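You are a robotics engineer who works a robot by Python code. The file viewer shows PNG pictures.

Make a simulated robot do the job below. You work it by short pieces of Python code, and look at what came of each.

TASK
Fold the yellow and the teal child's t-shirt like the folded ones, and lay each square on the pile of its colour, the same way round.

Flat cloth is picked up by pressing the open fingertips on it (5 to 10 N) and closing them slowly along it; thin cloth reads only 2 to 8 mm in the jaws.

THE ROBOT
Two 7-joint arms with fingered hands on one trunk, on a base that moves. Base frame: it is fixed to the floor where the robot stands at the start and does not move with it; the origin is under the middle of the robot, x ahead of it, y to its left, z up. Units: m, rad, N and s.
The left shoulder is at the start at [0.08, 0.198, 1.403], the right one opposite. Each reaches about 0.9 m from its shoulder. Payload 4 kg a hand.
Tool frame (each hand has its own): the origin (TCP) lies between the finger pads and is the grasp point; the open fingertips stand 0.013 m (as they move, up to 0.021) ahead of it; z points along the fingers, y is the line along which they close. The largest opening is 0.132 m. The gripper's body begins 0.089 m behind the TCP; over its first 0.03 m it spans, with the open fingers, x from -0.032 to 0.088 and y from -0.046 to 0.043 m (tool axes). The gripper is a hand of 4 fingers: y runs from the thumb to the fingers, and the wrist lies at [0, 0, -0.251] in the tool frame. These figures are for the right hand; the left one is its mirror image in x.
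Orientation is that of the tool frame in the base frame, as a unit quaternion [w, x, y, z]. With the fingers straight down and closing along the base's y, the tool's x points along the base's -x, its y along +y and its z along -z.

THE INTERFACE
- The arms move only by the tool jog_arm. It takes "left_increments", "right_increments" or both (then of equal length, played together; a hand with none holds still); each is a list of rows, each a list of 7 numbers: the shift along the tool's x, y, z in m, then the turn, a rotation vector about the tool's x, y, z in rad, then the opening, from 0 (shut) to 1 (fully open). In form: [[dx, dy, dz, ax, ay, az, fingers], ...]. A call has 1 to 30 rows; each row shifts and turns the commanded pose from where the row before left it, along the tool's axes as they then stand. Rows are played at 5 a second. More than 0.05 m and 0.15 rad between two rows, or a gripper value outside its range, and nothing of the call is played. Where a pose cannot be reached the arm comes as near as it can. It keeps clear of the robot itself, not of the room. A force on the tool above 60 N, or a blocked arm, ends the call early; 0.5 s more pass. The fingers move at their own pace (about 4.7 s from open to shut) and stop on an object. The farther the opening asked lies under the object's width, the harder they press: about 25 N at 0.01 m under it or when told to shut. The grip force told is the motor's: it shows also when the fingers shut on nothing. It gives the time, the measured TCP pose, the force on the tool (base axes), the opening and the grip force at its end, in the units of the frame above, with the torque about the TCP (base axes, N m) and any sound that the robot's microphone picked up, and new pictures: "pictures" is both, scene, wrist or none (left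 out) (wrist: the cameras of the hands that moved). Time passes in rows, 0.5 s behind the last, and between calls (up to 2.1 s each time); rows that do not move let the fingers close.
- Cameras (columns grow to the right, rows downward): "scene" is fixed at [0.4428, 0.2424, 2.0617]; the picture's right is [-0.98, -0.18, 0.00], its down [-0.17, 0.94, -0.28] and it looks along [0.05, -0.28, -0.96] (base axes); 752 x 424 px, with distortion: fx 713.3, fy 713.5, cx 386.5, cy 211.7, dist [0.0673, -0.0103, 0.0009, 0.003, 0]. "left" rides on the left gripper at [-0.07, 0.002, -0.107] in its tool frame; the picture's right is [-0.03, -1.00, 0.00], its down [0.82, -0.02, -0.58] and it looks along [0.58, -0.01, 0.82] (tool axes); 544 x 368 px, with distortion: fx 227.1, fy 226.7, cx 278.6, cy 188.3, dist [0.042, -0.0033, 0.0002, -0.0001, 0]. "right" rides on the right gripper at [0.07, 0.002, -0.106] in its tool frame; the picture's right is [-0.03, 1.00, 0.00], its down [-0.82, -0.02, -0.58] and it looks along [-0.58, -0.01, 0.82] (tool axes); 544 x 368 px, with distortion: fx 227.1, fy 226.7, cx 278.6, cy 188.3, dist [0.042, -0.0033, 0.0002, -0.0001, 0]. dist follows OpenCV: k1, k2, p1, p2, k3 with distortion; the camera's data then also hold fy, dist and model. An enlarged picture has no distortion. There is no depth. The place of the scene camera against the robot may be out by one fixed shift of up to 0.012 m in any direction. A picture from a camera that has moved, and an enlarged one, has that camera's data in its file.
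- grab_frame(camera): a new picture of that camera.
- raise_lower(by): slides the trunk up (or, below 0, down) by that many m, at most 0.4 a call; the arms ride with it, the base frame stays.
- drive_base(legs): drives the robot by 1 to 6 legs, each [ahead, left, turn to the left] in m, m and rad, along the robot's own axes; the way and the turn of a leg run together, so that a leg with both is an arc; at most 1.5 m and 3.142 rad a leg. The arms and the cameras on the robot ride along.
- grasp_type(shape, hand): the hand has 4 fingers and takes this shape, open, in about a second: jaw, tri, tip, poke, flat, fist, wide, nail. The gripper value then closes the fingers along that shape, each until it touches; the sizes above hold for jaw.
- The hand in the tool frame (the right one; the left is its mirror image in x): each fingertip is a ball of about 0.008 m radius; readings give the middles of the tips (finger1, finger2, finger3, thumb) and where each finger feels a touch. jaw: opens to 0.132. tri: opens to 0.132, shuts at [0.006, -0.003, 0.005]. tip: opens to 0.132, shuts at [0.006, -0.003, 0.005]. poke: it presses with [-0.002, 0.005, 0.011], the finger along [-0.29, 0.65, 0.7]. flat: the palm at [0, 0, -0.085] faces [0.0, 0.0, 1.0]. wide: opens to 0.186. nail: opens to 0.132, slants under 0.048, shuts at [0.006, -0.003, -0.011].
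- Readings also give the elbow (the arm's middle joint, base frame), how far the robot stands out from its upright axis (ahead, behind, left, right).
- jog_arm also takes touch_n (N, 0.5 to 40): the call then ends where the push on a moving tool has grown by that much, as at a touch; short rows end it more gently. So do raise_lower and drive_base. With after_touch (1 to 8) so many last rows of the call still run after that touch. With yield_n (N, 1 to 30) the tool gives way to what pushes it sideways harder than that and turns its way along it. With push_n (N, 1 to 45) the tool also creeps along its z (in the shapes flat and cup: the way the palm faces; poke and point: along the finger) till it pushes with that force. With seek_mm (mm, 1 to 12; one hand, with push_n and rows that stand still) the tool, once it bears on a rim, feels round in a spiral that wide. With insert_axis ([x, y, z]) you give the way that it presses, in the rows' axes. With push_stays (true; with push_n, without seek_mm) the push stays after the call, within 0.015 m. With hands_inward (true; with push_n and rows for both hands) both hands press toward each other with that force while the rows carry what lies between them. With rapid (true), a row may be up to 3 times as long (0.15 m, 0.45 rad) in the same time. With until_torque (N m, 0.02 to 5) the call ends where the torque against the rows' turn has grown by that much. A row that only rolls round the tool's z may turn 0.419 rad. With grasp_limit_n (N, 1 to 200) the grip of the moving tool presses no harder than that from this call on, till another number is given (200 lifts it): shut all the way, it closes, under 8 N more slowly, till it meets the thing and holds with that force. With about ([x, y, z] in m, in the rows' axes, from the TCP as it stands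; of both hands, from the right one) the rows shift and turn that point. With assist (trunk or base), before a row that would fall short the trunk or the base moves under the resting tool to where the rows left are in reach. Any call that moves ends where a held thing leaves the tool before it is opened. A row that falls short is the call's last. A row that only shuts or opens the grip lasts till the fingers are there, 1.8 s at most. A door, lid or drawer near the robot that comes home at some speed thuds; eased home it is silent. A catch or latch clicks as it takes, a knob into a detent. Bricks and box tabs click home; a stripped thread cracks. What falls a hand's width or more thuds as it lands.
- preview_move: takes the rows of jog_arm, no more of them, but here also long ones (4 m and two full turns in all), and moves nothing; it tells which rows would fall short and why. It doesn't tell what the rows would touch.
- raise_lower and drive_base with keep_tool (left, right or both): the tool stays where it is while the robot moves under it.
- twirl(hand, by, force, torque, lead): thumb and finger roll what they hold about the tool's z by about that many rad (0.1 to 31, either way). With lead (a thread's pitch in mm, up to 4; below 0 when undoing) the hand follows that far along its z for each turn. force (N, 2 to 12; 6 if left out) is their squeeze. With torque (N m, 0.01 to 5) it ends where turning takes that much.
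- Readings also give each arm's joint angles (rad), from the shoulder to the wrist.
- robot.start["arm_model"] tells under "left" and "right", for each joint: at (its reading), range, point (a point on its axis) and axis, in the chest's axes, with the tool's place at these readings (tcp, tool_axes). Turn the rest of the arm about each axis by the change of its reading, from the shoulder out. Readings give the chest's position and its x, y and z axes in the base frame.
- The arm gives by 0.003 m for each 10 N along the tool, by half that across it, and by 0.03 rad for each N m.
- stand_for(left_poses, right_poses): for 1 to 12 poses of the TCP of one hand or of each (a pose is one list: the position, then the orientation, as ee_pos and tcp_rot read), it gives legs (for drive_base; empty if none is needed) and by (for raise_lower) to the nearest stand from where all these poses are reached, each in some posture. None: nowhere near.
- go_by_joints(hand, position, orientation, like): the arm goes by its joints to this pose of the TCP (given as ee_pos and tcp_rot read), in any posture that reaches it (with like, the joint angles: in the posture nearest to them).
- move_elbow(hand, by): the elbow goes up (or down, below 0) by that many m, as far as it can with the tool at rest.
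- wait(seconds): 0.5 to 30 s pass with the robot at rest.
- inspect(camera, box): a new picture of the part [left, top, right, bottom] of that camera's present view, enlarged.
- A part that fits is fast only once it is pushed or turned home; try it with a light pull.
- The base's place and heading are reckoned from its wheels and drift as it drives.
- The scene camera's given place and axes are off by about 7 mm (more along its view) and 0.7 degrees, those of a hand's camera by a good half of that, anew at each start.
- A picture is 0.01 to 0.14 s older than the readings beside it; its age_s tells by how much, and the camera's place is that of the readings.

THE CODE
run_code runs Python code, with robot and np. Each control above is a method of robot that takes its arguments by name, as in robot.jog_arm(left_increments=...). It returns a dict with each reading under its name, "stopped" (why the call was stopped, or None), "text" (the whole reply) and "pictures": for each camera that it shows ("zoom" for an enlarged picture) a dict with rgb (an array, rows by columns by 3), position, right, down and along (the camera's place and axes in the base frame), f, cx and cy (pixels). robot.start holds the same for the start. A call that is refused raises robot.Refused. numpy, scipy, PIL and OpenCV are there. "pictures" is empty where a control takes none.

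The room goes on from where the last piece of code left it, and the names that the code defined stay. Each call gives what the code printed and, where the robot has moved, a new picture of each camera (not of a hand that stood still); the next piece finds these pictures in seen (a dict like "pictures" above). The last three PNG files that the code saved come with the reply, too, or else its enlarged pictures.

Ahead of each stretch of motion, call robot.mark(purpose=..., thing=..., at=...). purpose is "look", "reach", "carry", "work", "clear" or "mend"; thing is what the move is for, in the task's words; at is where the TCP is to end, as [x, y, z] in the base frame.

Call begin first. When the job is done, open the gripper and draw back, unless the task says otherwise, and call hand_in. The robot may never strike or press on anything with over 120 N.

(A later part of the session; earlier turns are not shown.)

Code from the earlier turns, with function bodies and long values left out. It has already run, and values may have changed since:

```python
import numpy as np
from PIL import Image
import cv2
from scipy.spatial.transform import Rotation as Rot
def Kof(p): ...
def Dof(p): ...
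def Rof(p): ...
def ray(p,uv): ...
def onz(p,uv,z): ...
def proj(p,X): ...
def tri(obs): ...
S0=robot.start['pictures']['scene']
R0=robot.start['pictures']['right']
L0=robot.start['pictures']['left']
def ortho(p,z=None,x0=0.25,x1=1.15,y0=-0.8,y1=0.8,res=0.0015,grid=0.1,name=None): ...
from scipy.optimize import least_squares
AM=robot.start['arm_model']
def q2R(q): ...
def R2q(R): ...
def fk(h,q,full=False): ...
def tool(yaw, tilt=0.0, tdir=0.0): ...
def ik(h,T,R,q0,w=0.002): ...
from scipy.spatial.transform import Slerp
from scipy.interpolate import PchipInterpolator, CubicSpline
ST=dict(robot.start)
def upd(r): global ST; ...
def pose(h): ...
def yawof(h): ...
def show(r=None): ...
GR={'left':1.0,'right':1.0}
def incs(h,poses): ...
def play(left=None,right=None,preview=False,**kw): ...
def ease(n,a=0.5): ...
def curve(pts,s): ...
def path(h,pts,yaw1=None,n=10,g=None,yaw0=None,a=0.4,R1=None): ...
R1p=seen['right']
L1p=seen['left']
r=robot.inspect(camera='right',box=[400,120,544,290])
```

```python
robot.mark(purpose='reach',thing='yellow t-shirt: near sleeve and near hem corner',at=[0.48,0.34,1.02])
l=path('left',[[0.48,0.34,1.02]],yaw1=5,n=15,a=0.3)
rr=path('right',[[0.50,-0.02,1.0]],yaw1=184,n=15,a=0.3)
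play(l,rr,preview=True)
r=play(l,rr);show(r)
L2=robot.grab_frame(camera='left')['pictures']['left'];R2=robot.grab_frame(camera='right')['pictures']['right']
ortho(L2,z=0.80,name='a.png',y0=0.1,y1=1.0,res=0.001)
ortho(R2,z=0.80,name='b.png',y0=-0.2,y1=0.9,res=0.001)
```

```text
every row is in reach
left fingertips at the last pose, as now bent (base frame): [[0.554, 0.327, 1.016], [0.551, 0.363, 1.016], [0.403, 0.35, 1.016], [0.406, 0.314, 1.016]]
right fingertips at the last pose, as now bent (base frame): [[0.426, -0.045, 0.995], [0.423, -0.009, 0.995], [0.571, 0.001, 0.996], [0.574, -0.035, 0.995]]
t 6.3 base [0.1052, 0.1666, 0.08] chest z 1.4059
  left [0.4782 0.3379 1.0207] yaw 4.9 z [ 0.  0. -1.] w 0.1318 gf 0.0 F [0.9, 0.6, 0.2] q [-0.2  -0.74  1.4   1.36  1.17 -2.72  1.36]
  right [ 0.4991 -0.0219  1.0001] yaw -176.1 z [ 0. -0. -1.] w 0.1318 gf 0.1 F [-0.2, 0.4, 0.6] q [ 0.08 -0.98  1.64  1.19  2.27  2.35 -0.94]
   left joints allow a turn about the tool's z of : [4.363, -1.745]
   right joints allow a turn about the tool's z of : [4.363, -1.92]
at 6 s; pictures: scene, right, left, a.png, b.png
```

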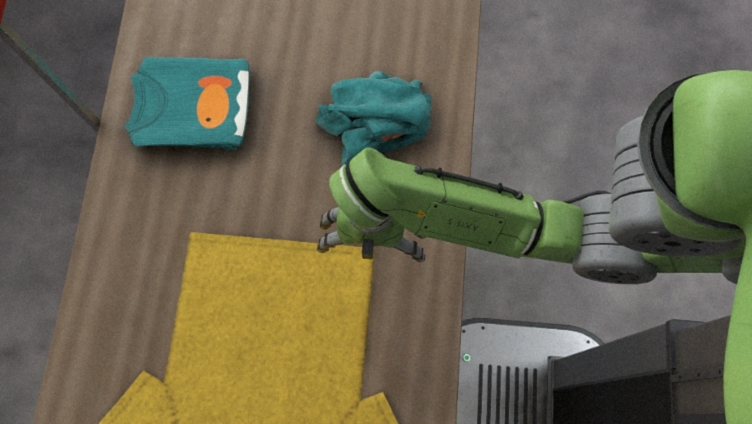

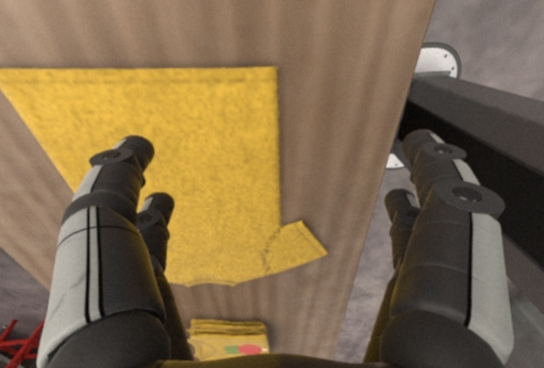

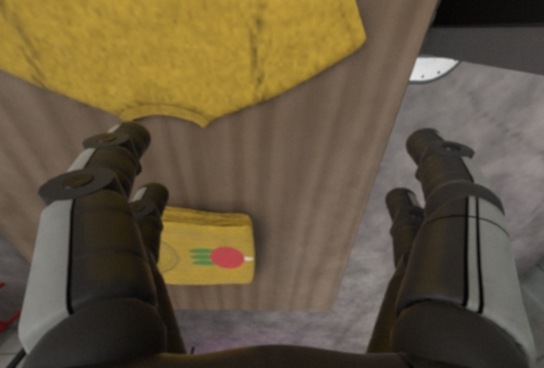

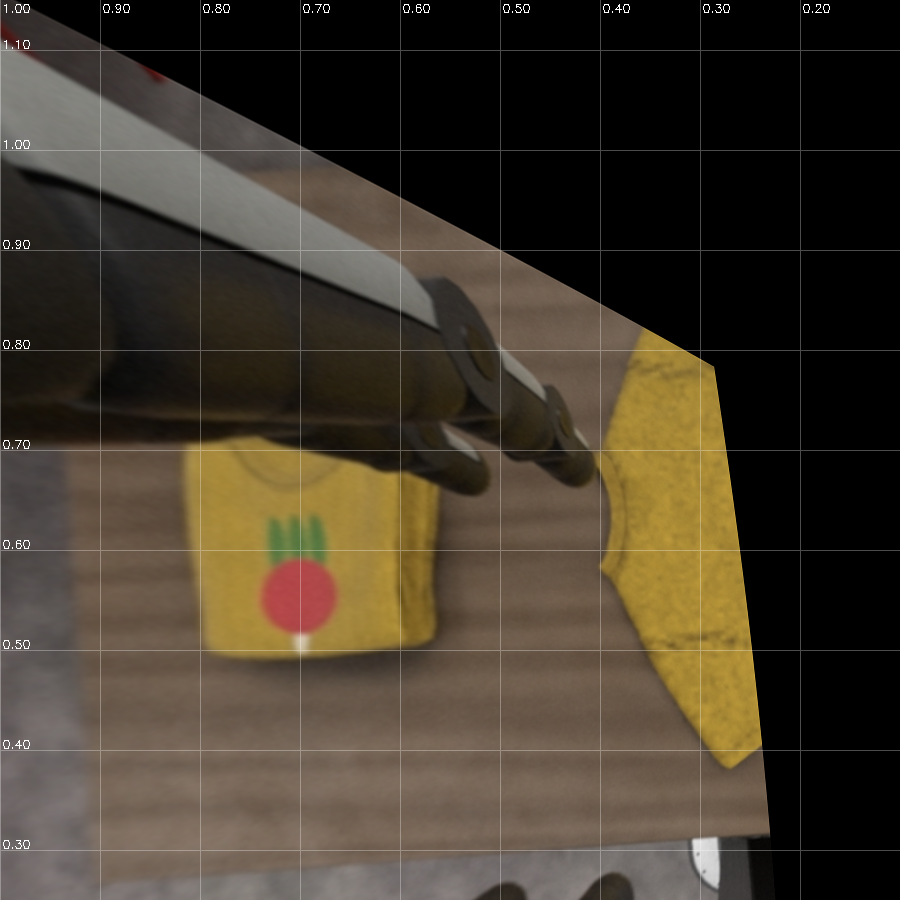

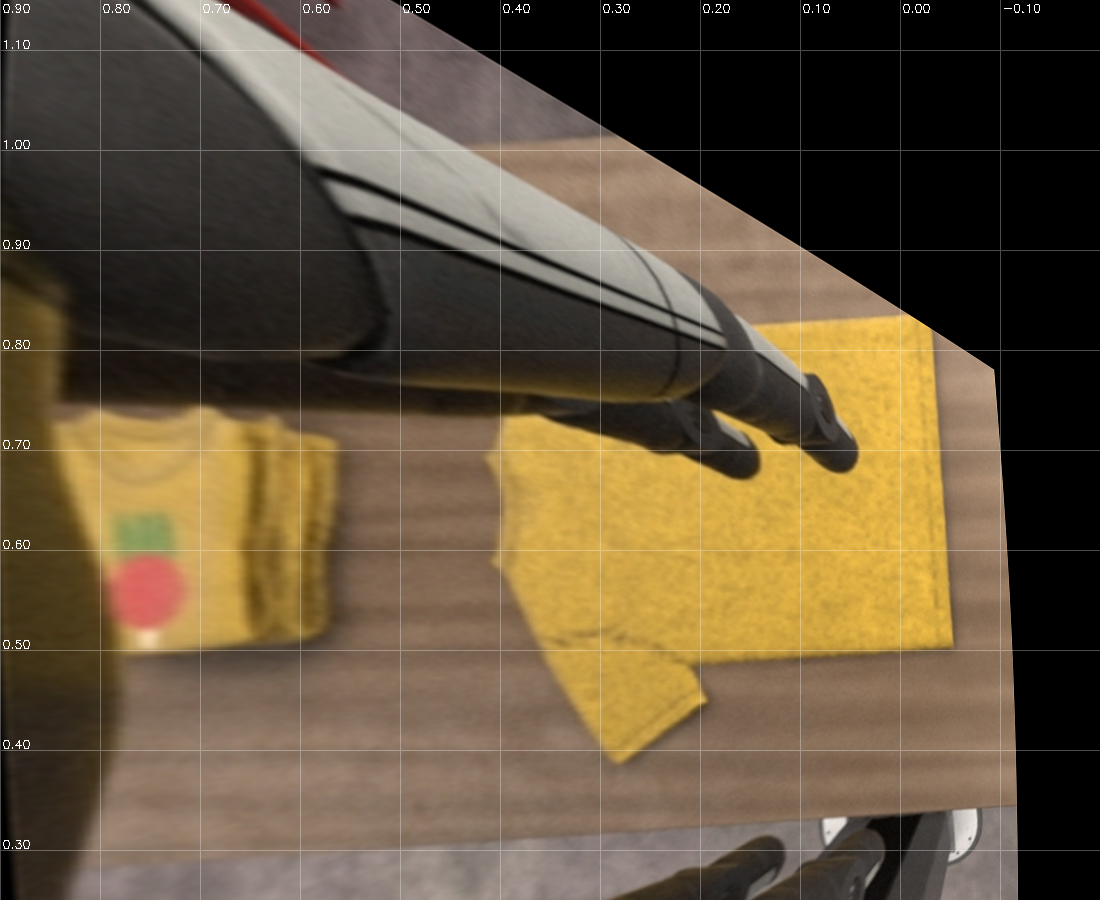

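```python
ZL=robot.inspect(camera='left',box=[140,190,280,300])['pictures']['zoom']
ZR=robot.inspect(camera='right',box=[160,270,300,368])['pictures']['zoom']
ZL2=robot.inspect(camera='left',box=[90,0,390,200])['pictures']['zoom']
print(ZL['rgb'].shape,ZR['rgb'].shape)
```

```text
(371, 544, 3) (371, 544, 3)
at 6 s; pictures: 021_zoom.png, 022_zoom.png, 023_zoom.png
```

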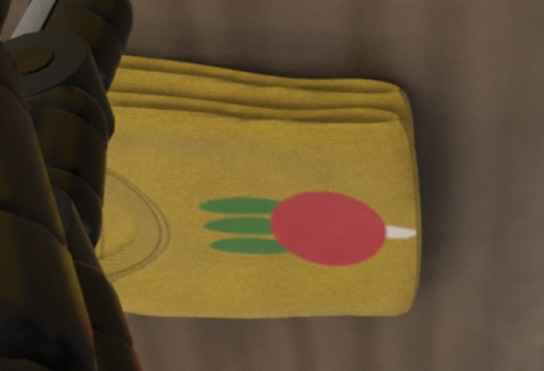

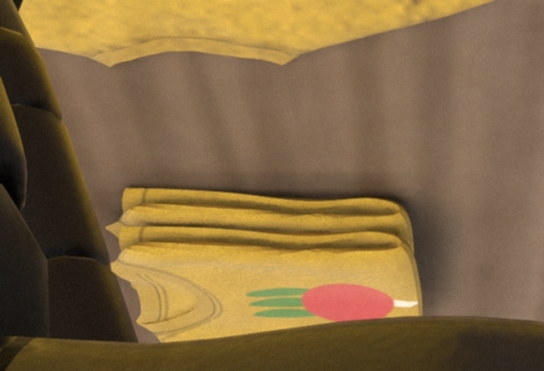

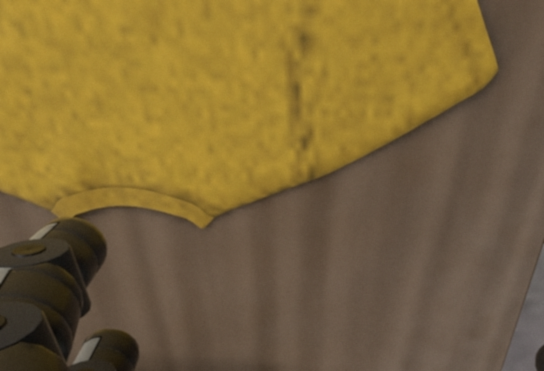

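```python
print('root',tri([(ZL,(415,233)),(ZR,(417,304))]))
print('leaf',tri([(ZL,(199,206)),(ZR,(247,294))]))
print('collar tip near',tri([(ZL2,(202,229)),(ZR,(283,66))]))
print('sleeve tip',tri([(ZL2,(497,71)),(R2,(327.5,254)),(R1p,(401,67)),(L1p,(358,127))]))
print('hem near',tri([(R2,(276,66.5)),(R1p,(177,134))]))
print('sleeve low',tri([(R2,(302,220.5)),(R1p,(328.5,110.5)),(L1p,(438,87))]))
for z in (0.83,0.84):
    print(z,onz(ZL,[(405,124),(413,316),(120,108),(125,313)],z))
ortho(ZL,z=0.836,name='a.png',y0=0.45,y1=0.85,x0=0.4,x1=0.8,res=0.0005,grid=0.05)
ortho(ZR,z=0.836,name='b.png',y0=0.45,y1=0.85,x0=0.4,x1=0.8,res=0.0005,grid=0.05)
ortho(S0,z=0.828,name='c.png',y0=-0.45,y1=-0.05,x0=0.72,x1=1.12,res=0.0005,grid=0.05)
```

```text
root (array([0.4975, 0.6502, 0.8375]), [np.float64(0.002651377370072625), np.float64(0.002651377370072595)])
leaf (array([0.6217, 0.6433, 0.8353]), [np.float64(0.0017205387815216724), np.float64(0.0017205387815218173)])
collar tip near (array([0.5831, 0.4002, 0.8058]), [np.float64(0.0021083940540214167), np.float64(0.002108394054021512)])
sleeve tip (array([0.3871, 0.2732, 0.8108]), [np.float64(0.002507888260992413), np.float64(0.002350127777525615), np.float64(0.0013664937660864832), np.float64(0.0004380285908021406)])
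hem near (array([ 0.504 , -0.0528,  0.8034]), [np.float64(5.9004290890647466e-05), np.float64(5.900429089061604e-05)])
sleeve low (array([0.4489, 0.1874, 0.8087]), [np.float64(0.0008162134114964574), np.float64(0.0010143934819705127), np.float64(0.00043316670567062926)])
0.83 [[0.5046 0.5685 0.83  ]
 [0.4924 0.7473 0.83  ]
 [0.6547 0.5737 0.83  ]
 [0.6839 0.7656 0.83  ]]
0.84 [[0.504  0.5585 0.84  ]
 [0.4922 0.7312 0.84  ]
 [0.649  0.5634 0.84  ]
 [0.6772 0.7489 0.84  ]]
at 6 s; pictures: a.png, b.png, c.png
```

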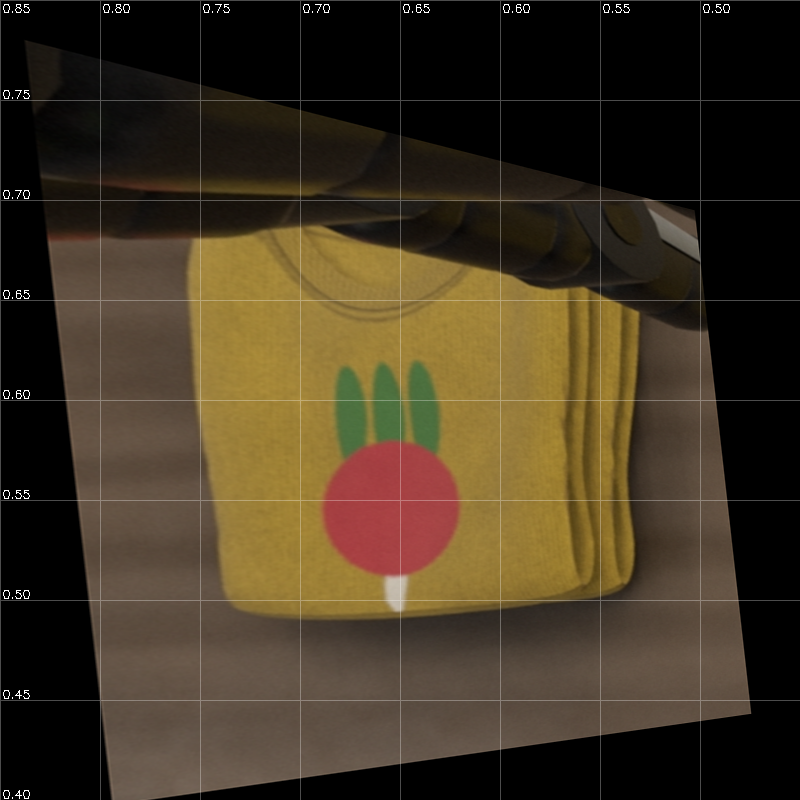

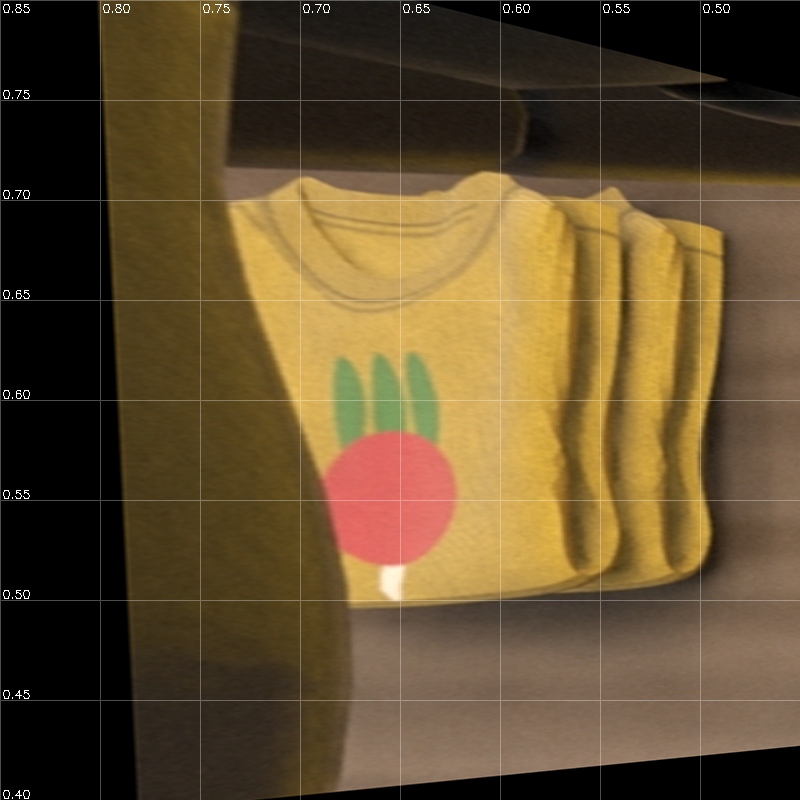

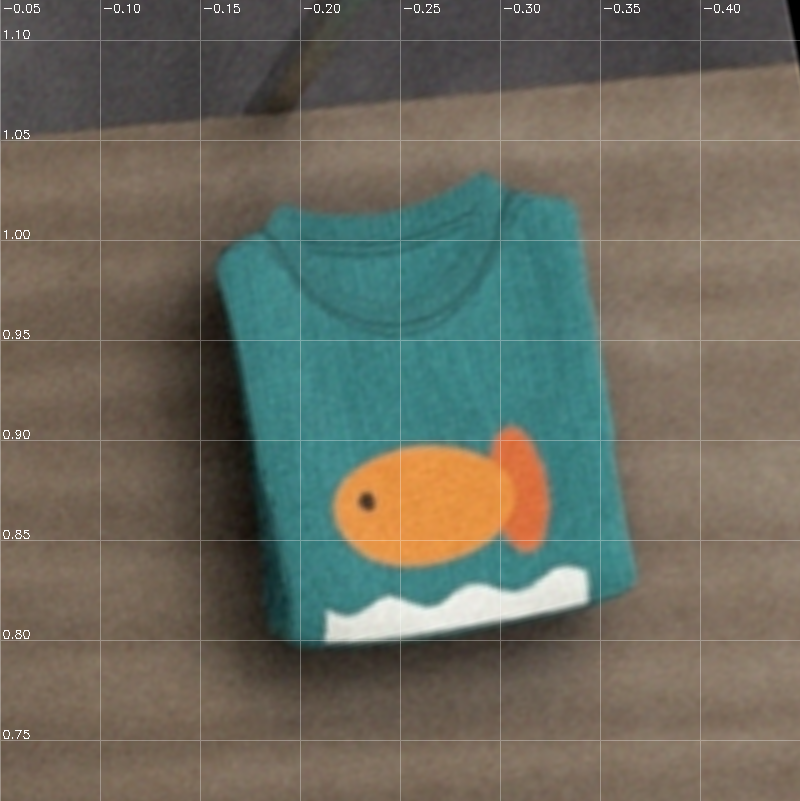

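```python
class Fr:
    def __init__(s,o,yaw):
        s.o=np.array(o,float);s.yaw=yaw;a=np.radians(yaw);s.u=np.array([np.cos(a),np.sin(a)]);s.v=np.array([-np.sin(a),np.cos(a)])
    def P(s,u,v,z): return np.r_[s.o+u*s.u+v*s.v,z]
    def inv(s,p):
        d=np.array(p)[...,:2]-s.o;return np.stack([d@s.u,d@s.v],-1)
Y=Fr([0.666,-0.041],3.6)
pl=Y.P(-0.212,0.321,0.855);pr=Y.P(-0.142,0.030,0.855)
robot.mark(purpose='reach',thing='yellow t-shirt: near sleeve and near hem corner',at=list(map(float,pl)))
l=path('left',[pl],yaw1=3.6,n=17,g=0.29,a=0.7)
rr=path('right',[pr],yaw1=-176.4,n=17,g=0.25,a=0.7)
r=play(l,rr);show(r)
print(ST['left_fingertips'],ST['right_fingertips'])
def tips(h):
    p,R=pose(h);return p+np.array(ST[h+'_fingertips'])@R.T
def look(h,z,name,half=0.12,res=0.0004,c=None,marks=None):
    p=robot.grab_frame(camera=h)['pictures'][h]
    c=pose(h)[0] if c is None else c
    x0,x1,y0,y1=c[0]-half,c[0]+half,c[1]-half,c[1]+half
    ortho(p,z=z,name=name,x0=x0,x1=x1,y0=y0,y1=y1,res=res,grid=0.02 if half<0.13 else 0.05)
    im=np.array(Image.open(name))
    for t in (list(tips(h)) if h!='scene' else [])+list(marks or []):
        cv2.circle(im,(int((y1-t[1])/res),int((x1-t[0])/res)),5,(255,0,0),1)
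    Image.fromarray(im).save(name);return p
L3=look('left',0.803,'a.png');R3=look('right',0.803,'b.png')
```

```text
t 10.1 base [0.1051, 0.1666, 0.08] chest z 1.4023
  left [0.4346 0.2671 0.8551] yaw 3.9 z [-0.    0.01 -1.  ] w 0.0382 gf 0.0 F [0.2, -1.0, 0.0] q [-0.47 -0.67  0.96  1.35  0.67 -2.02  1.12]
  right [ 0.5218 -0.0199  0.8552] yaw -176.1 z [ 0. -0. -1.] w 0.0343 gf 0.0 F [0.7, 0.1, 0.7] q [ 0.08 -0.63  1.12  1.11  2.51  1.94 -0.7 ]
   left joints allow a turn about the tool's z of : [4.189, -1.92]
   right joints allow a turn about the tool's z of : [3.84, -2.443]
[[-0.0175, 0.0268, 0.005], [0.0181, 0.0275, 0.0046], [0.018, -0.0271, 0.0048], [-0.0179, -0.027, 0.0052]] [[0.0181, 0.024, 0.0054], [-0.0169, 0.0239, 0.0041], [-0.0182, -0.0255, 0.0052], [0.0179, -0.0239, 0.005]]
at 10 s; pictures: scene, right, left, a.png, b.png
```

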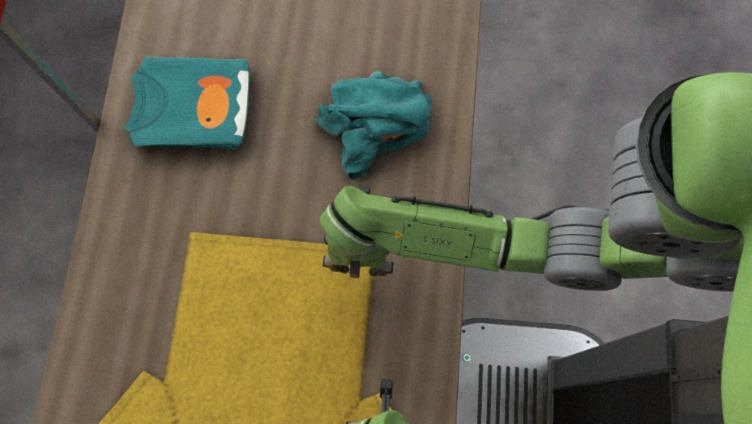

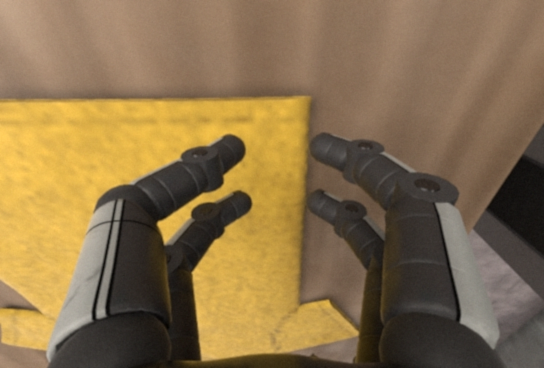

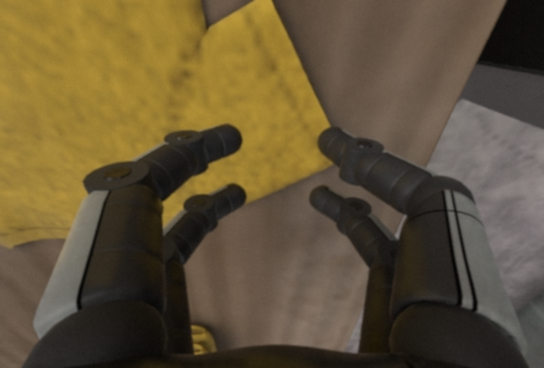

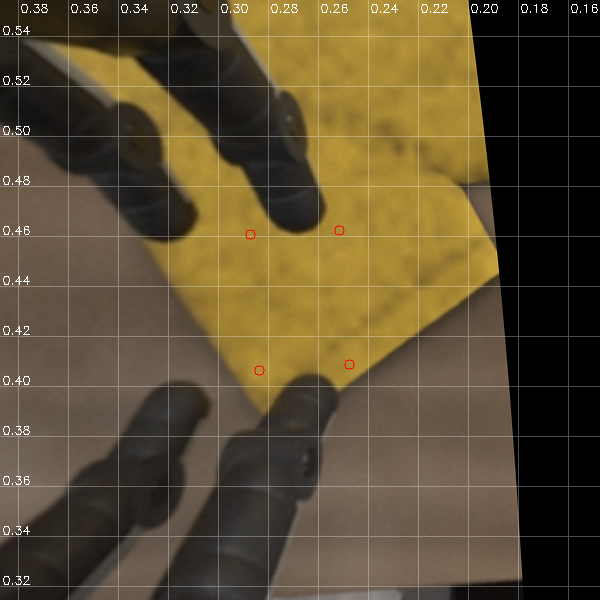

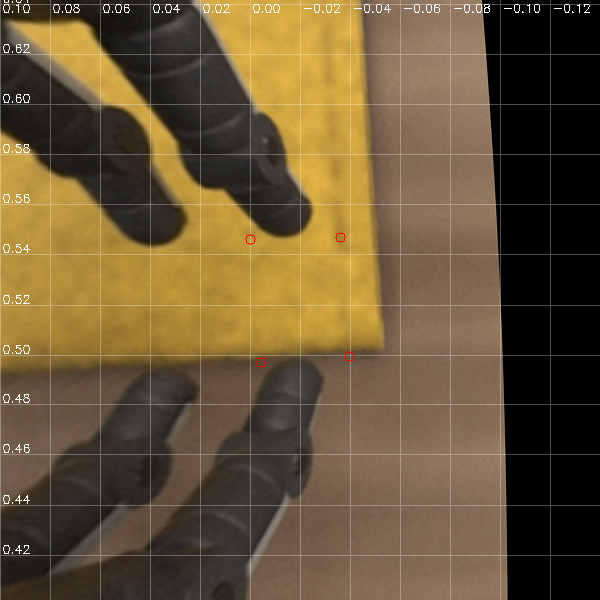

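```python
pl=pose('left')[0]+[0.004,0.003,0];pr=pose('right')[0]+[0.003,0,0]
pl[2]=pr[2]=0.826
robot.mark(purpose='reach',thing='yellow t-shirt: near sleeve and near hem corner',at=[float(pl[0]),float(pl[1]),0.815])
l=path('left',[pl],yaw1=3.6,n=3);rr=path('right',[pr],yaw1=-176.4,n=3)
r=play(l,rr,touch_n=6);show(r)
def still(h,n,g=None):
    p,R=pose(h);return [(p,R,GR[h] if g is None else g)]*n
r=play(still('left',8),still('right',8),push_n=7);show(r);print(r['text'])
```

```text
t 11.7 base [0.1051, 0.1666, 0.08] chest z 1.4023
  left [0.4386 0.2701 0.8265] yaw 3.4 z [-0. -0. -1.] w 0.0382 gf 0.0 F [-0.3, -0.3, -0.1] q [-0.44 -0.62  0.89  1.31  0.62 -1.92  1.04]
  right [ 0.5249 -0.0196  0.8264] yaw -176.4 z [-0.  0. -1.] w 0.0343 gf 0.1 F [-0.3, 1.6, 1.6] q [ 0.08 -0.56  1.03  1.06  2.56  1.86 -0.65]
   left joints allow a turn about the tool's z of : [4.014, -2.094]
   right joints allow a turn about the tool's z of : [3.665, -2.443]
t 13.8 base [0.1051, 0.1666, 0.08] chest z 1.4023
  left [0.4389 0.2698 0.8152] yaw 3.4 z [-0. -0. -1.] w 0.0386 gf 0.2 F [-1.1, -0.5, 6.1] q [-0.44 -0.6   0.86  1.28  0.6  -1.87  1.02]
  right [ 0.5239 -0.0198  0.8174] yaw -176.4 z [-0.    0.01 -1.  ] w 0.0343 gf 0.1 F [1.3, 0.7, 2.3] q [ 0.08 -0.55  1.    1.05  2.57  1.82 -0.64]
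   left_mean force : [-0.53, -0.02, 3.86]
   right_mean force : [0.71, 0.42, 2.27]
   left joints allow a turn about the tool's z of : [4.014, -2.094]
   right joints allow a turn about the tool's z of : [3.665, -2.443]
time_s: 13.8
left_ee_pos: [0.4389, 0.2698, 0.8152]
left_tcp_rot: [0.001, 0.686, 0.728, -0.002]
left_force: [-1.1, -0.5, 6.1]
left_mean force: [-0.53, -0.02, 3.86]
left_torque: [-0.01, 0.02, 0.1]
left_gripper_width: 0.0386
left_finger_force: 0.2
left_shape: jaw
left_fingertips: [[-0.0175, 0.0268, 0.005], [0.0181, 0.0275, 0.0046], [0.018, -0.0271, 0.0048], [-0.0179, -0.027, 0.0052]]
left_joint angles: [-0.445, -0.597, 0.859, 1.285, 0.6, -1.874, 1.019]
left_elbow: [0.1539, 0.378, 1.111]
right_ee_pos: [0.5239, -0.0198, 0.8174]
right_tcp_rot: [-0.002, 0.729, -0.685, -0.002]
right_force: [1.3, 0.7, 2.3]
right_mean force: [0.71, 0.42, 2.27]
right_torque: [-0.18, 0.34, 0.0]
right_gripper_width: 0.0343
right_finger_force: 0.1
right_shape: jaw
right_fingertips: [[0.0181, 0.024, 0.0054], [-0.0169, 0.0239, 0.0041], [-0.0182, -0.0255, 0.0052], [0.0179, -0.0239, 0.005]]
right_joint angles: [0.082, -0.546, 1.005, 1.051, 2.573, 1.824, -0.635]
right_elbow: [0.222, -0.021, 1.124]
left joints allow a turn about the tool's z of: [4.014, -2.094]
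right joints allow a turn about the tool's z of: [3.665, -2.443]
trunk travel left (down, up): [-0.815, 0.025]
robot x, y, heading: [0.1051, 0.1666, 0.08]
stands out: [0.46, 0.28, 0.31, 0.32]
chest position: [0.1068, 0.1687, 1.4023]
chest axes: [[0.9965, 0.0832, -0.0003], [-0.0832, 0.9965, 0.0001], [0.0004, -0.0001, 1.0]]
at 14 s; pictures: scene, right, left
```

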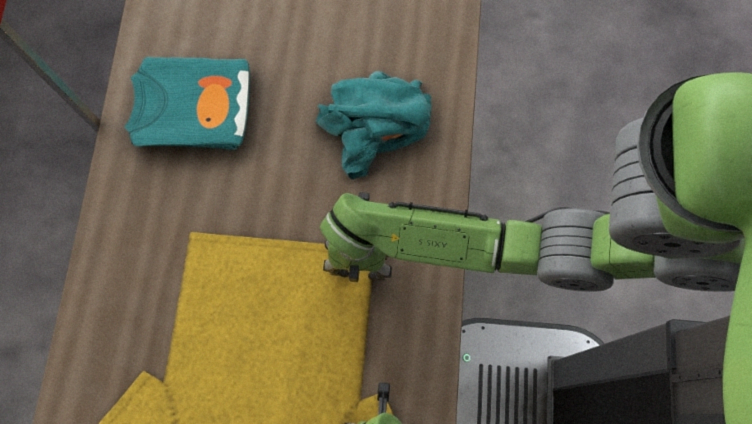

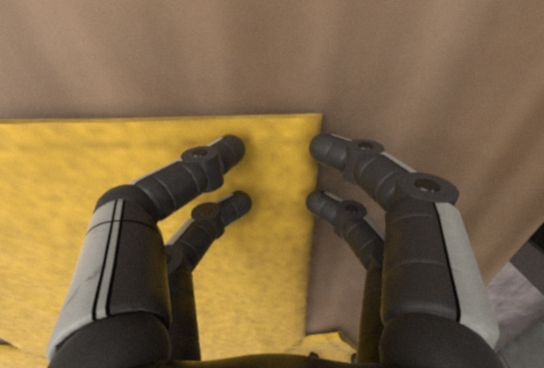

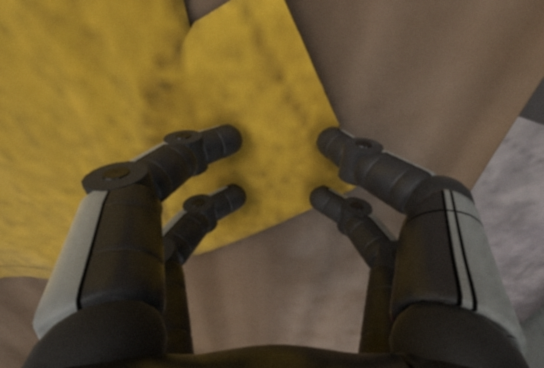

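```python
ZT=0.801
def closing(h,n0,n,shift,n1=2,gend=0.0):
    p,R=pose(h);g0=GR[h];out=[(p,R,g0)]*n0
    for i in range(1,n+1):
        s=i/n;out.append((p+np.array(shift)*s,R,g0+(gend-g0)*s))
    return out+[out[-1]]*n1
robot.mark(purpose='reach',thing='yellow t-shirt: pinch sleeve and hem corner',at=[0.452,0.271,0.815])
U=np.r_[Y.u,0]
r=play(closing('left',5,9,U*0.014),closing('right',5,9,U*0.012),push_n=7);show(r)
print(ST['left_fingertips'],ST['right_fingertips'])
r=robot.inspect(camera='left',box=[180,90,380,250]);r=robot.inspect(camera='right',box=[180,90,380,250])
```

```text
t 17.1 base [0.1051, 0.1666, 0.08] chest z 1.4024
  left [0.4522 0.27   0.8124] yaw 3.4 z [-0.   -0.01 -1.  ] w 0.0133 gf 25.1 F [-2.0, -0.2, 8.1] q [-0.42 -0.55  0.84  1.24  0.6  -1.87  0.99]
  right [ 0.5348 -0.0186  0.814 ] yaw -176.5 z [-0.  0. -1.] w 0.0105 gf 24.1 F [-0.5, -1.6, 7.2] q [ 0.08 -0.49  0.98  1.01  2.58  1.81 -0.62]
   left_mean force : [-2.16, -0.15, 8.07]
   right_mean force : [-0.64, -1.6, 7.47]
   left joints allow a turn about the tool's z of : [4.014, -2.094]
   right joints allow a turn about the tool's z of : [3.665, -2.443]
[[-0.0174, 0.0071, 0.0018], [0.0181, 0.0085, 0.0023], [0.0178, -0.0068, 0.0022], [-0.0182, -0.0094, 0.0013]] [[0.0185, 0.0069, 0.0023], [-0.0173, 0.0076, 0.0026], [-0.018, -0.0075, 0.002], [0.018, -0.0092, 0.0037]]
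at 17 s; pictures: scene, right, left, 032_zoom.png, 033_zoom.png
```

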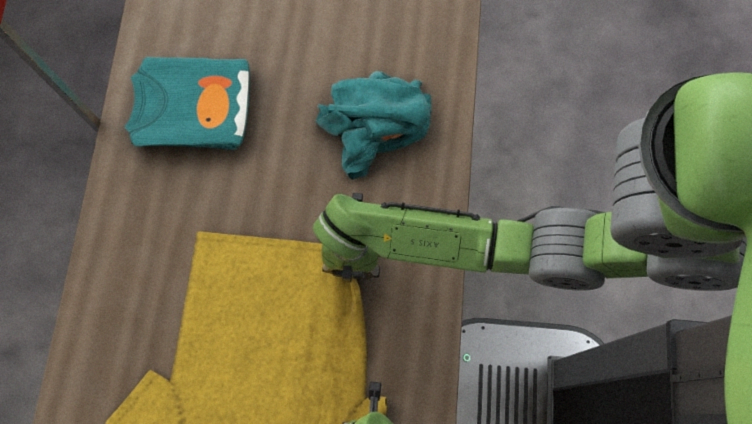

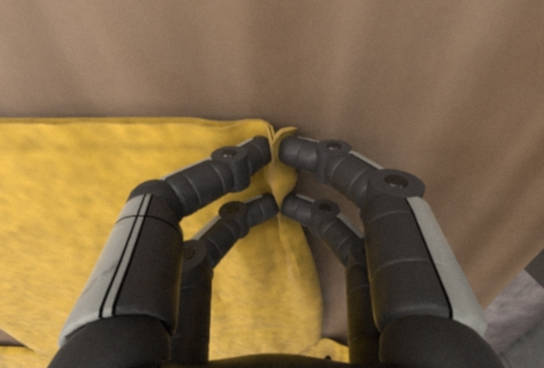

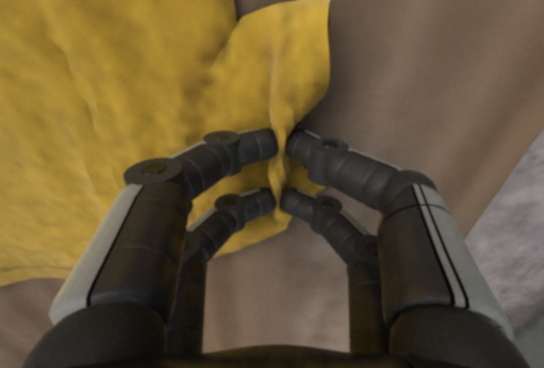

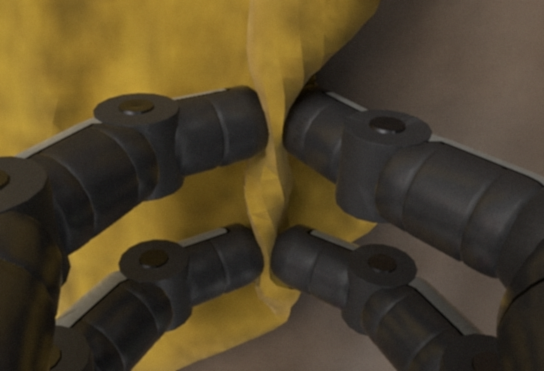

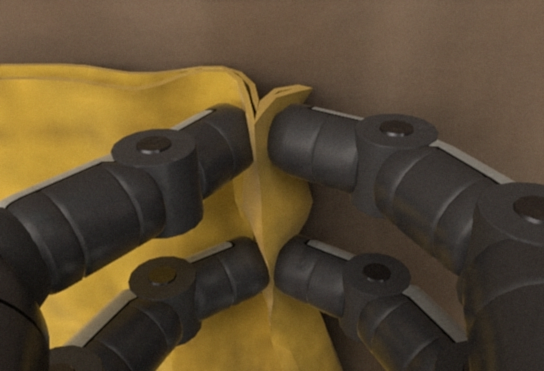

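```python
Y=Fr([0.655,-0.042],3.6)
def foldpath(h,p1,height,n,yaw1=None,tilt=0,tdir=0,a=0.3,yaw0=None,k=0.55,tilt0=0):
    p0,R0_=pose(h);p1=np.array(p1,float);s=ease(n,a);out=[]
    y0=yawof(h) if yaw0 is None else yaw0
    y1=y0 if yaw1 is None else yaw1
    for t in s:
        f=k*(0.5-0.5*np.cos(np.pi*t))+(1-k)*t
        hh=np.sin(np.pi*t)
        p=p0+(p1-p0)*f
        p[2]+=(height-0.5*(p1[2]-p0[2]))*hh
        out.append((p,tool(y0+(y1-y0)*t,tilt0+(tilt-tilt0)*t,tdir),GR[h]))
    return out
ul,vl=Y.inv(pose('left')[0]);ur,vr=Y.inv(pose('right')[0]);print(ul,vl,ur,vr)
pl=Y.P(0.005,vl,0.838);pr=Y.P(-0.048,vr,0.838)
robot.mark(purpose='work',thing='yellow t-shirt: fold the near side in',at=list(map(float,pl)))
l=foldpath('left',pl,0.09,14,yaw0=3.5);rr=foldpath('right',pr,0.042,14,yaw0=-176.5,tilt=20,tdir=183.6)
play(l,rr,preview=True)
r=play(l,rr);show(r)
r=robot.inspect(camera='scene',box=[100,200,420,424])
```

```text
-0.18280917843210776 0.32411825663016547 -0.11849351460009229 0.030901245892645025
every row is in reach
left fingertips at the last pose, as now bent (base frame): [[0.648, 0.264, 0.835], [0.647, 0.3, 0.834], [0.631, 0.299, 0.834], [0.632, 0.263, 0.834]]
right fingertips at the last pose, as now bent (base frame): [[0.601, -0.033, 0.836], [0.598, 0.003, 0.835], [0.612, 0.004, 0.831], [0.615, -0.032, 0.83]]
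t 20.4 base [0.1052, 0.1666, 0.08] chest z 1.4025
  left [0.6411 0.2816 0.8356] yaw 3.4 z [ 0.  0. -1.] w 0.0133 gf 24.9 F [0.0, 1.2, 0.7] q [-0.28  0.17  0.62  0.71  0.56 -1.81  0.82]
  right [ 0.6073 -0.0151  0.8357] yaw -176.6 z [-0.34 -0.02 -0.94] w 0.0094 gf 25.3 F [-0.5, 1.0, 0.9] q [ 0.06  0.22  0.75  0.38  2.41  2.1  -0.75]
   left joints allow a turn about the tool's z of : [3.84, -2.269]
   right joints allow a turn about the tool's z of : [3.84, -2.269]
at 20 s; pictures: scene, right, left, 037_zoom.png
```

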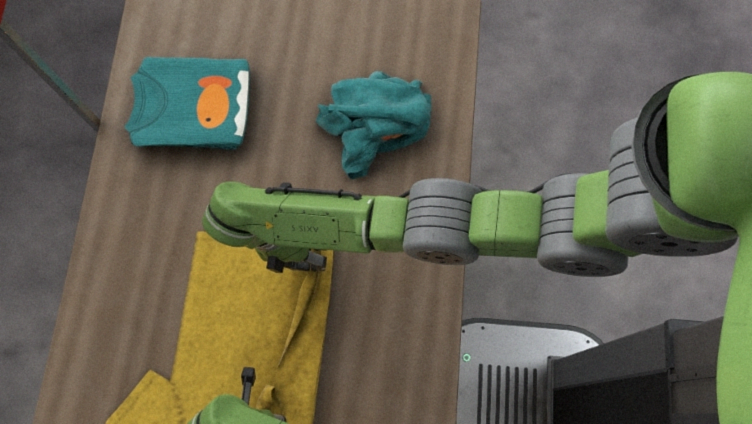

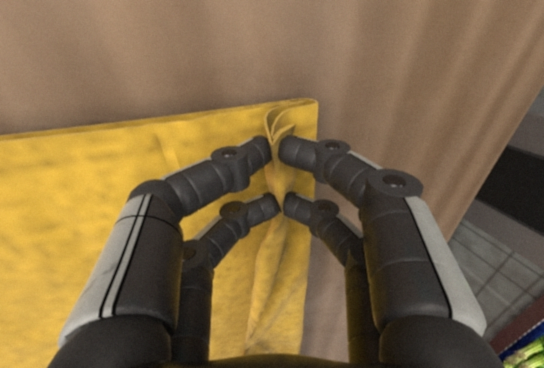

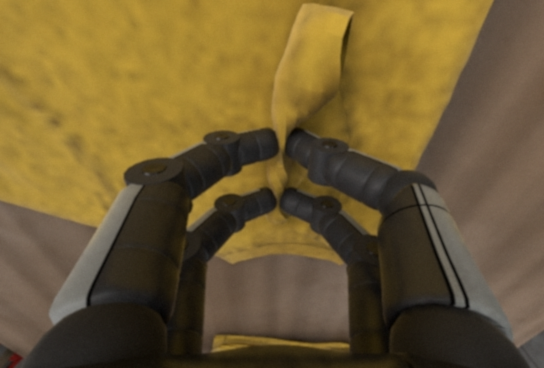

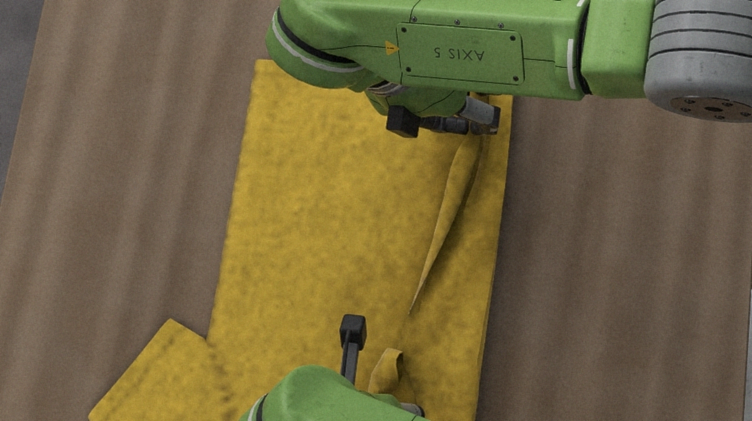

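```python
def orthoF(p,F,z,name,u0=-0.3,u1=0.3,v0=-0.05,v1=0.5,res=0.0006,grid=0.05,marks=None):
    # top view in a shirt's frame: u up, v to the left
    q=dict(p);c,s=np.cos(np.radians(F.yaw)),np.sin(np.radians(F.yaw));M=np.array([[c,s,0],[-s,c,0],[0,0,1]])
    q['position']=M@(np.array(p['position'])-np.r_[F.o,0])
    for k in('right','down','along'):q[k]=M@np.array(p[k])
    raw=ortho(q,z=z,name=name,x0=u0,x1=u1,y0=v0,y1=v1,res=res,grid=grid)
    if marks is not None and name:
        im=np.array(Image.open(name))
        for t in marks:
            a,b=F.inv(t);cv2.circle(im,(int((v1-b)/res),int((u1-a)/res)),4,(255,0,0),1)
        Image.fromarray(im).save(name)
    return raw
def grab(c): return robot.grab_frame(camera=c)['pictures'][c]
# the scene camera's offset against the present reckoning, from the first picture
print(Y.inv(onz(S0,[(373.5,247.5),(191,232.5)],0.803)))
orthoF(grab('scene'),Y,0.805,'a.png')
orthoF(grab('left'),Y,0.806,'b.png',u0=-0.2,u1=0.2,v0=0.2,v1=0.5,res=0.0005)
orthoF(grab('right'),Y,0.806,'c.png',u0=-0.2,u1=0.2,v0=-0.05,v1=0.3,res=0.0005)
```

```text
[[-0.1347 -0.002 ]
 [ 0.1984  0.0089]]
at 20 s; pictures: a.png, b.png, c.png
```

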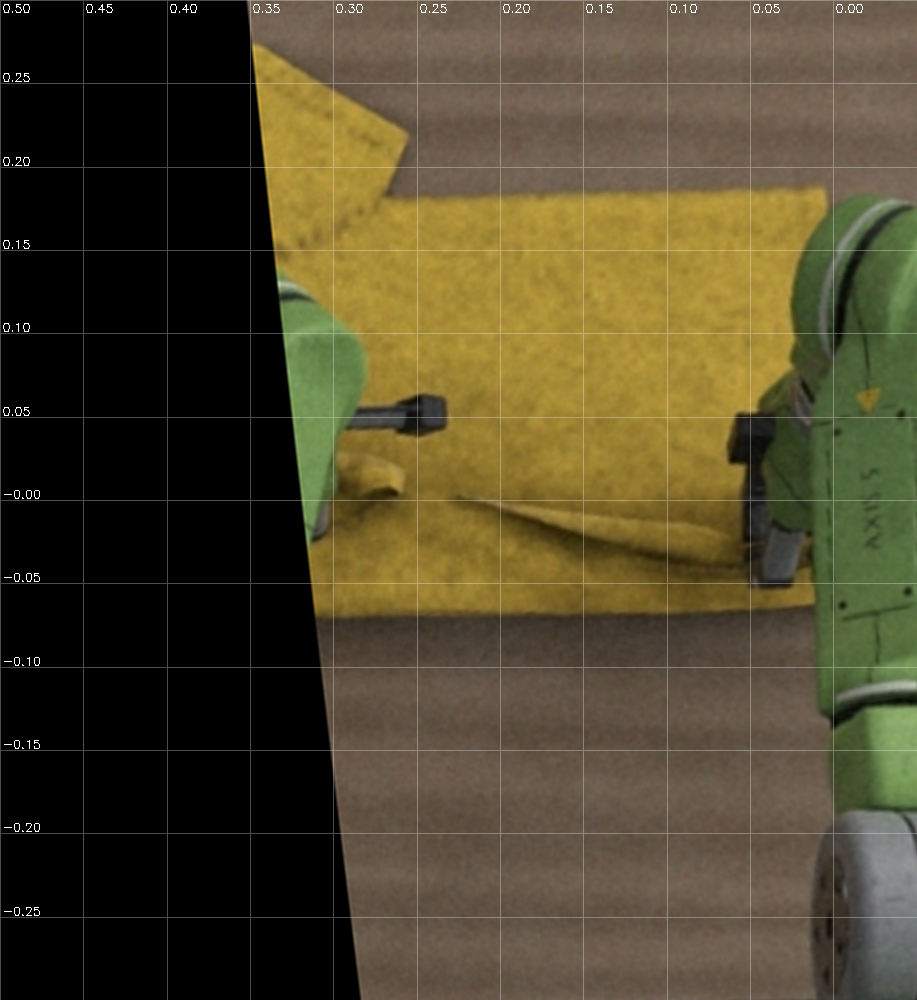

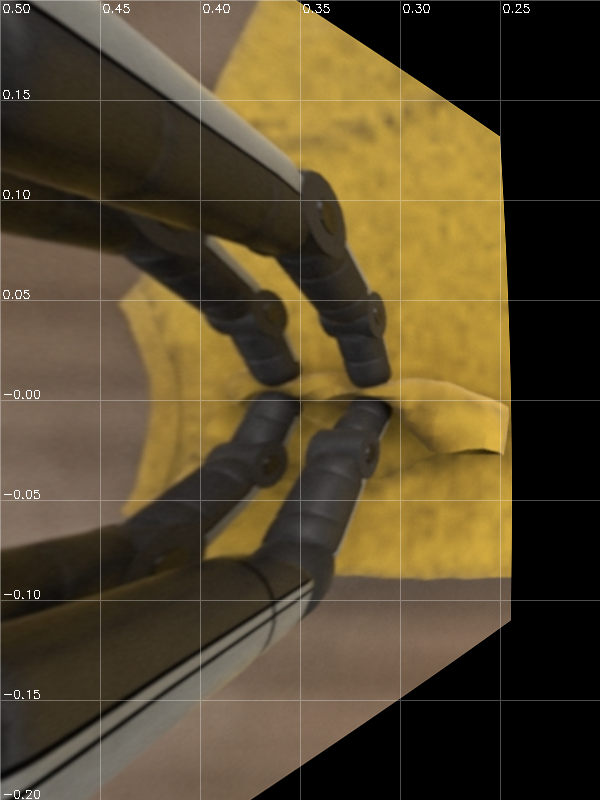

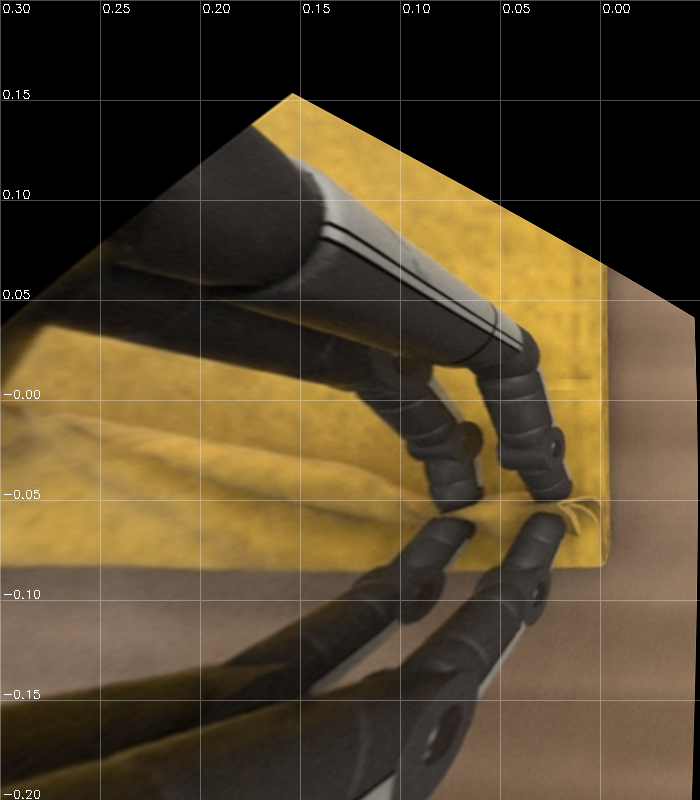

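```python
def seq(h,keys):
    # keys: (n, pos, R, g) ; straight, evenly spaced rows between them
    p,R=pose(h);g=GR[h];out=[]
    for n,p1,R1,g1 in keys:
        p1=p if p1 is None else np.array(p1,float);R1=R if R1 is None else R1
        sl=Slerp([0,1],Rot.from_matrix([R,R1]))
        ramp=isinstance(g1,tuple)
        for i in range(1,n+1):
            s=i/n;out.append((p+(p1-p)*s,sl(s).as_matrix(),g if g1 is None else (g+(g1[0]-g)*s if ramp else g1)))
        p,R=p1,R1;g=out[-1][2]
    return out
TL=tool(3.6);TR=tool(-176.4)
l=seq('left',[(2,Y.P(0.014,vl,0.826),TL,0),(4,Y.P(0.028,vl,0.826),TL,0.29),(4,Y.P(0.068,vl,0.829),TL,0.29),(4,Y.P(0.075,vl,0.90),TL,0.29)])
rr=seq('right',[(2,Y.P(-0.042,vr,0.826),tool(-176.4,14,183.6),0),(4,Y.P(-0.030,vr,0.825),tool(-176.4,6,183.6),0.25),(4,Y.P(0.005,vr,0.826),TR,0.25),(4,Y.P(0.0,vr,0.90),TR,0.25)])
robot.mark(purpose='clear',thing='yellow t-shirt: let go of the near flap',at=list(map(float,l[-1][0])))
play(l,rr,preview=True)
r=play(l,rr);show(r)
r=robot.inspect(camera='scene',box=[100,200,420,424])
```

```text
every row is in reach
left fingertips at the last pose, as now bent (base frame): [[0.717, 0.269, 0.899], [0.716, 0.305, 0.898], [0.7, 0.304, 0.898], [0.701, 0.268, 0.898]]
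right fingertips at the last pose, as now bent (base frame): [[0.647, -0.029, 0.897], [0.645, 0.006, 0.897], [0.658, 0.007, 0.898], [0.663, -0.028, 0.897]]
t 23.6 base [0.1052, 0.1666, 0.08] chest z 1.4025
  left [0.7087 0.286  0.9007] yaw 3.9 z [-0.  0. -1.] w 0.0394 gf 0.1 F [0.7, 0.5, 0.9] q [-0.24  0.47  0.57  0.5   0.59 -1.86  0.82]
  right [ 0.6529 -0.0111  0.8994] yaw -176.5 z [-0.  0. -1.] w 0.0331 gf 0.0 F [0.2, 0.1, -0.5] q [ 0.06 -0.09  1.    0.75  2.46  2.04 -0.72]
   left joints allow a turn about the tool's z of : [3.84, -2.269]
   right joints allow a turn about the tool's z of : [3.84, -2.443]
at 24 s; pictures: scene, right, left, 044_zoom.png
```

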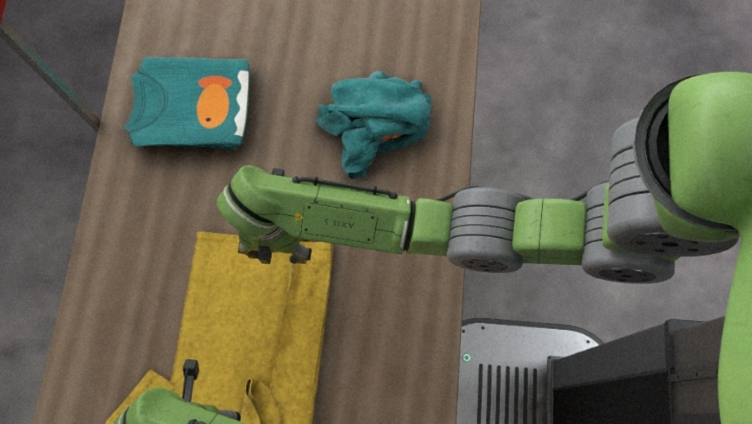

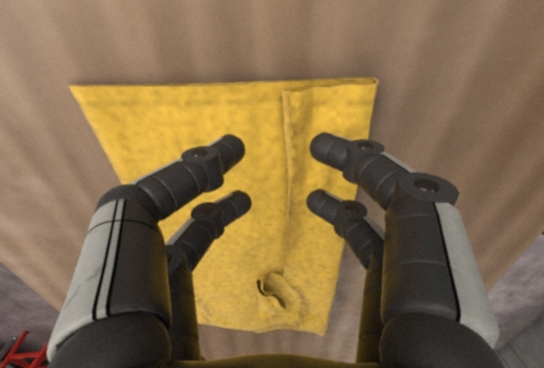

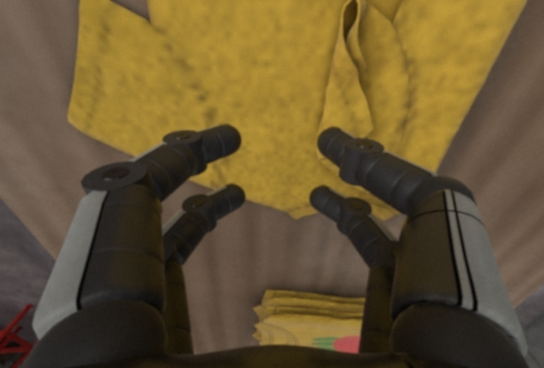

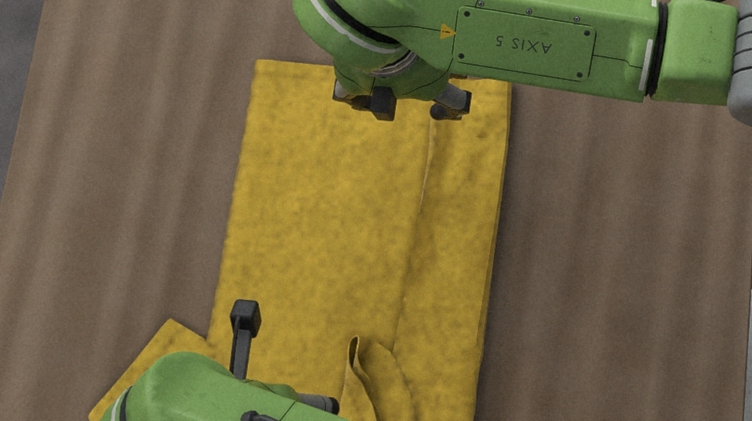

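```python
show()
r=robot.inspect(camera='left',box=[270,0,500,220])
r=robot.inspect(camera='right',box=[220,240,360,350])
orthoF(grab('left'),Y,0.806,'b.png',u0=-0.15,u1=0.3,v0=0.2,v1=0.5,res=0.0005)
```

```text
t 23.6 base [0.1052, 0.1666, 0.08] chest z 1.4025
  left [0.7087 0.286  0.9007] yaw 3.9 z [-0.  0. -1.] w 0.0394 gf 0.1 F [0.7, 0.5, 0.9] q [-0.24  0.47  0.57  0.5   0.59 -1.86  0.82]
  right [ 0.6529 -0.0111  0.8994] yaw -176.5 z [-0.  0. -1.] w 0.0331 gf 0.0 F [0.2, 0.1, -0.5] q [ 0.06 -0.09  1.    0.75  2.46  2.04 -0.72]
at 24 s; pictures: b.png
```

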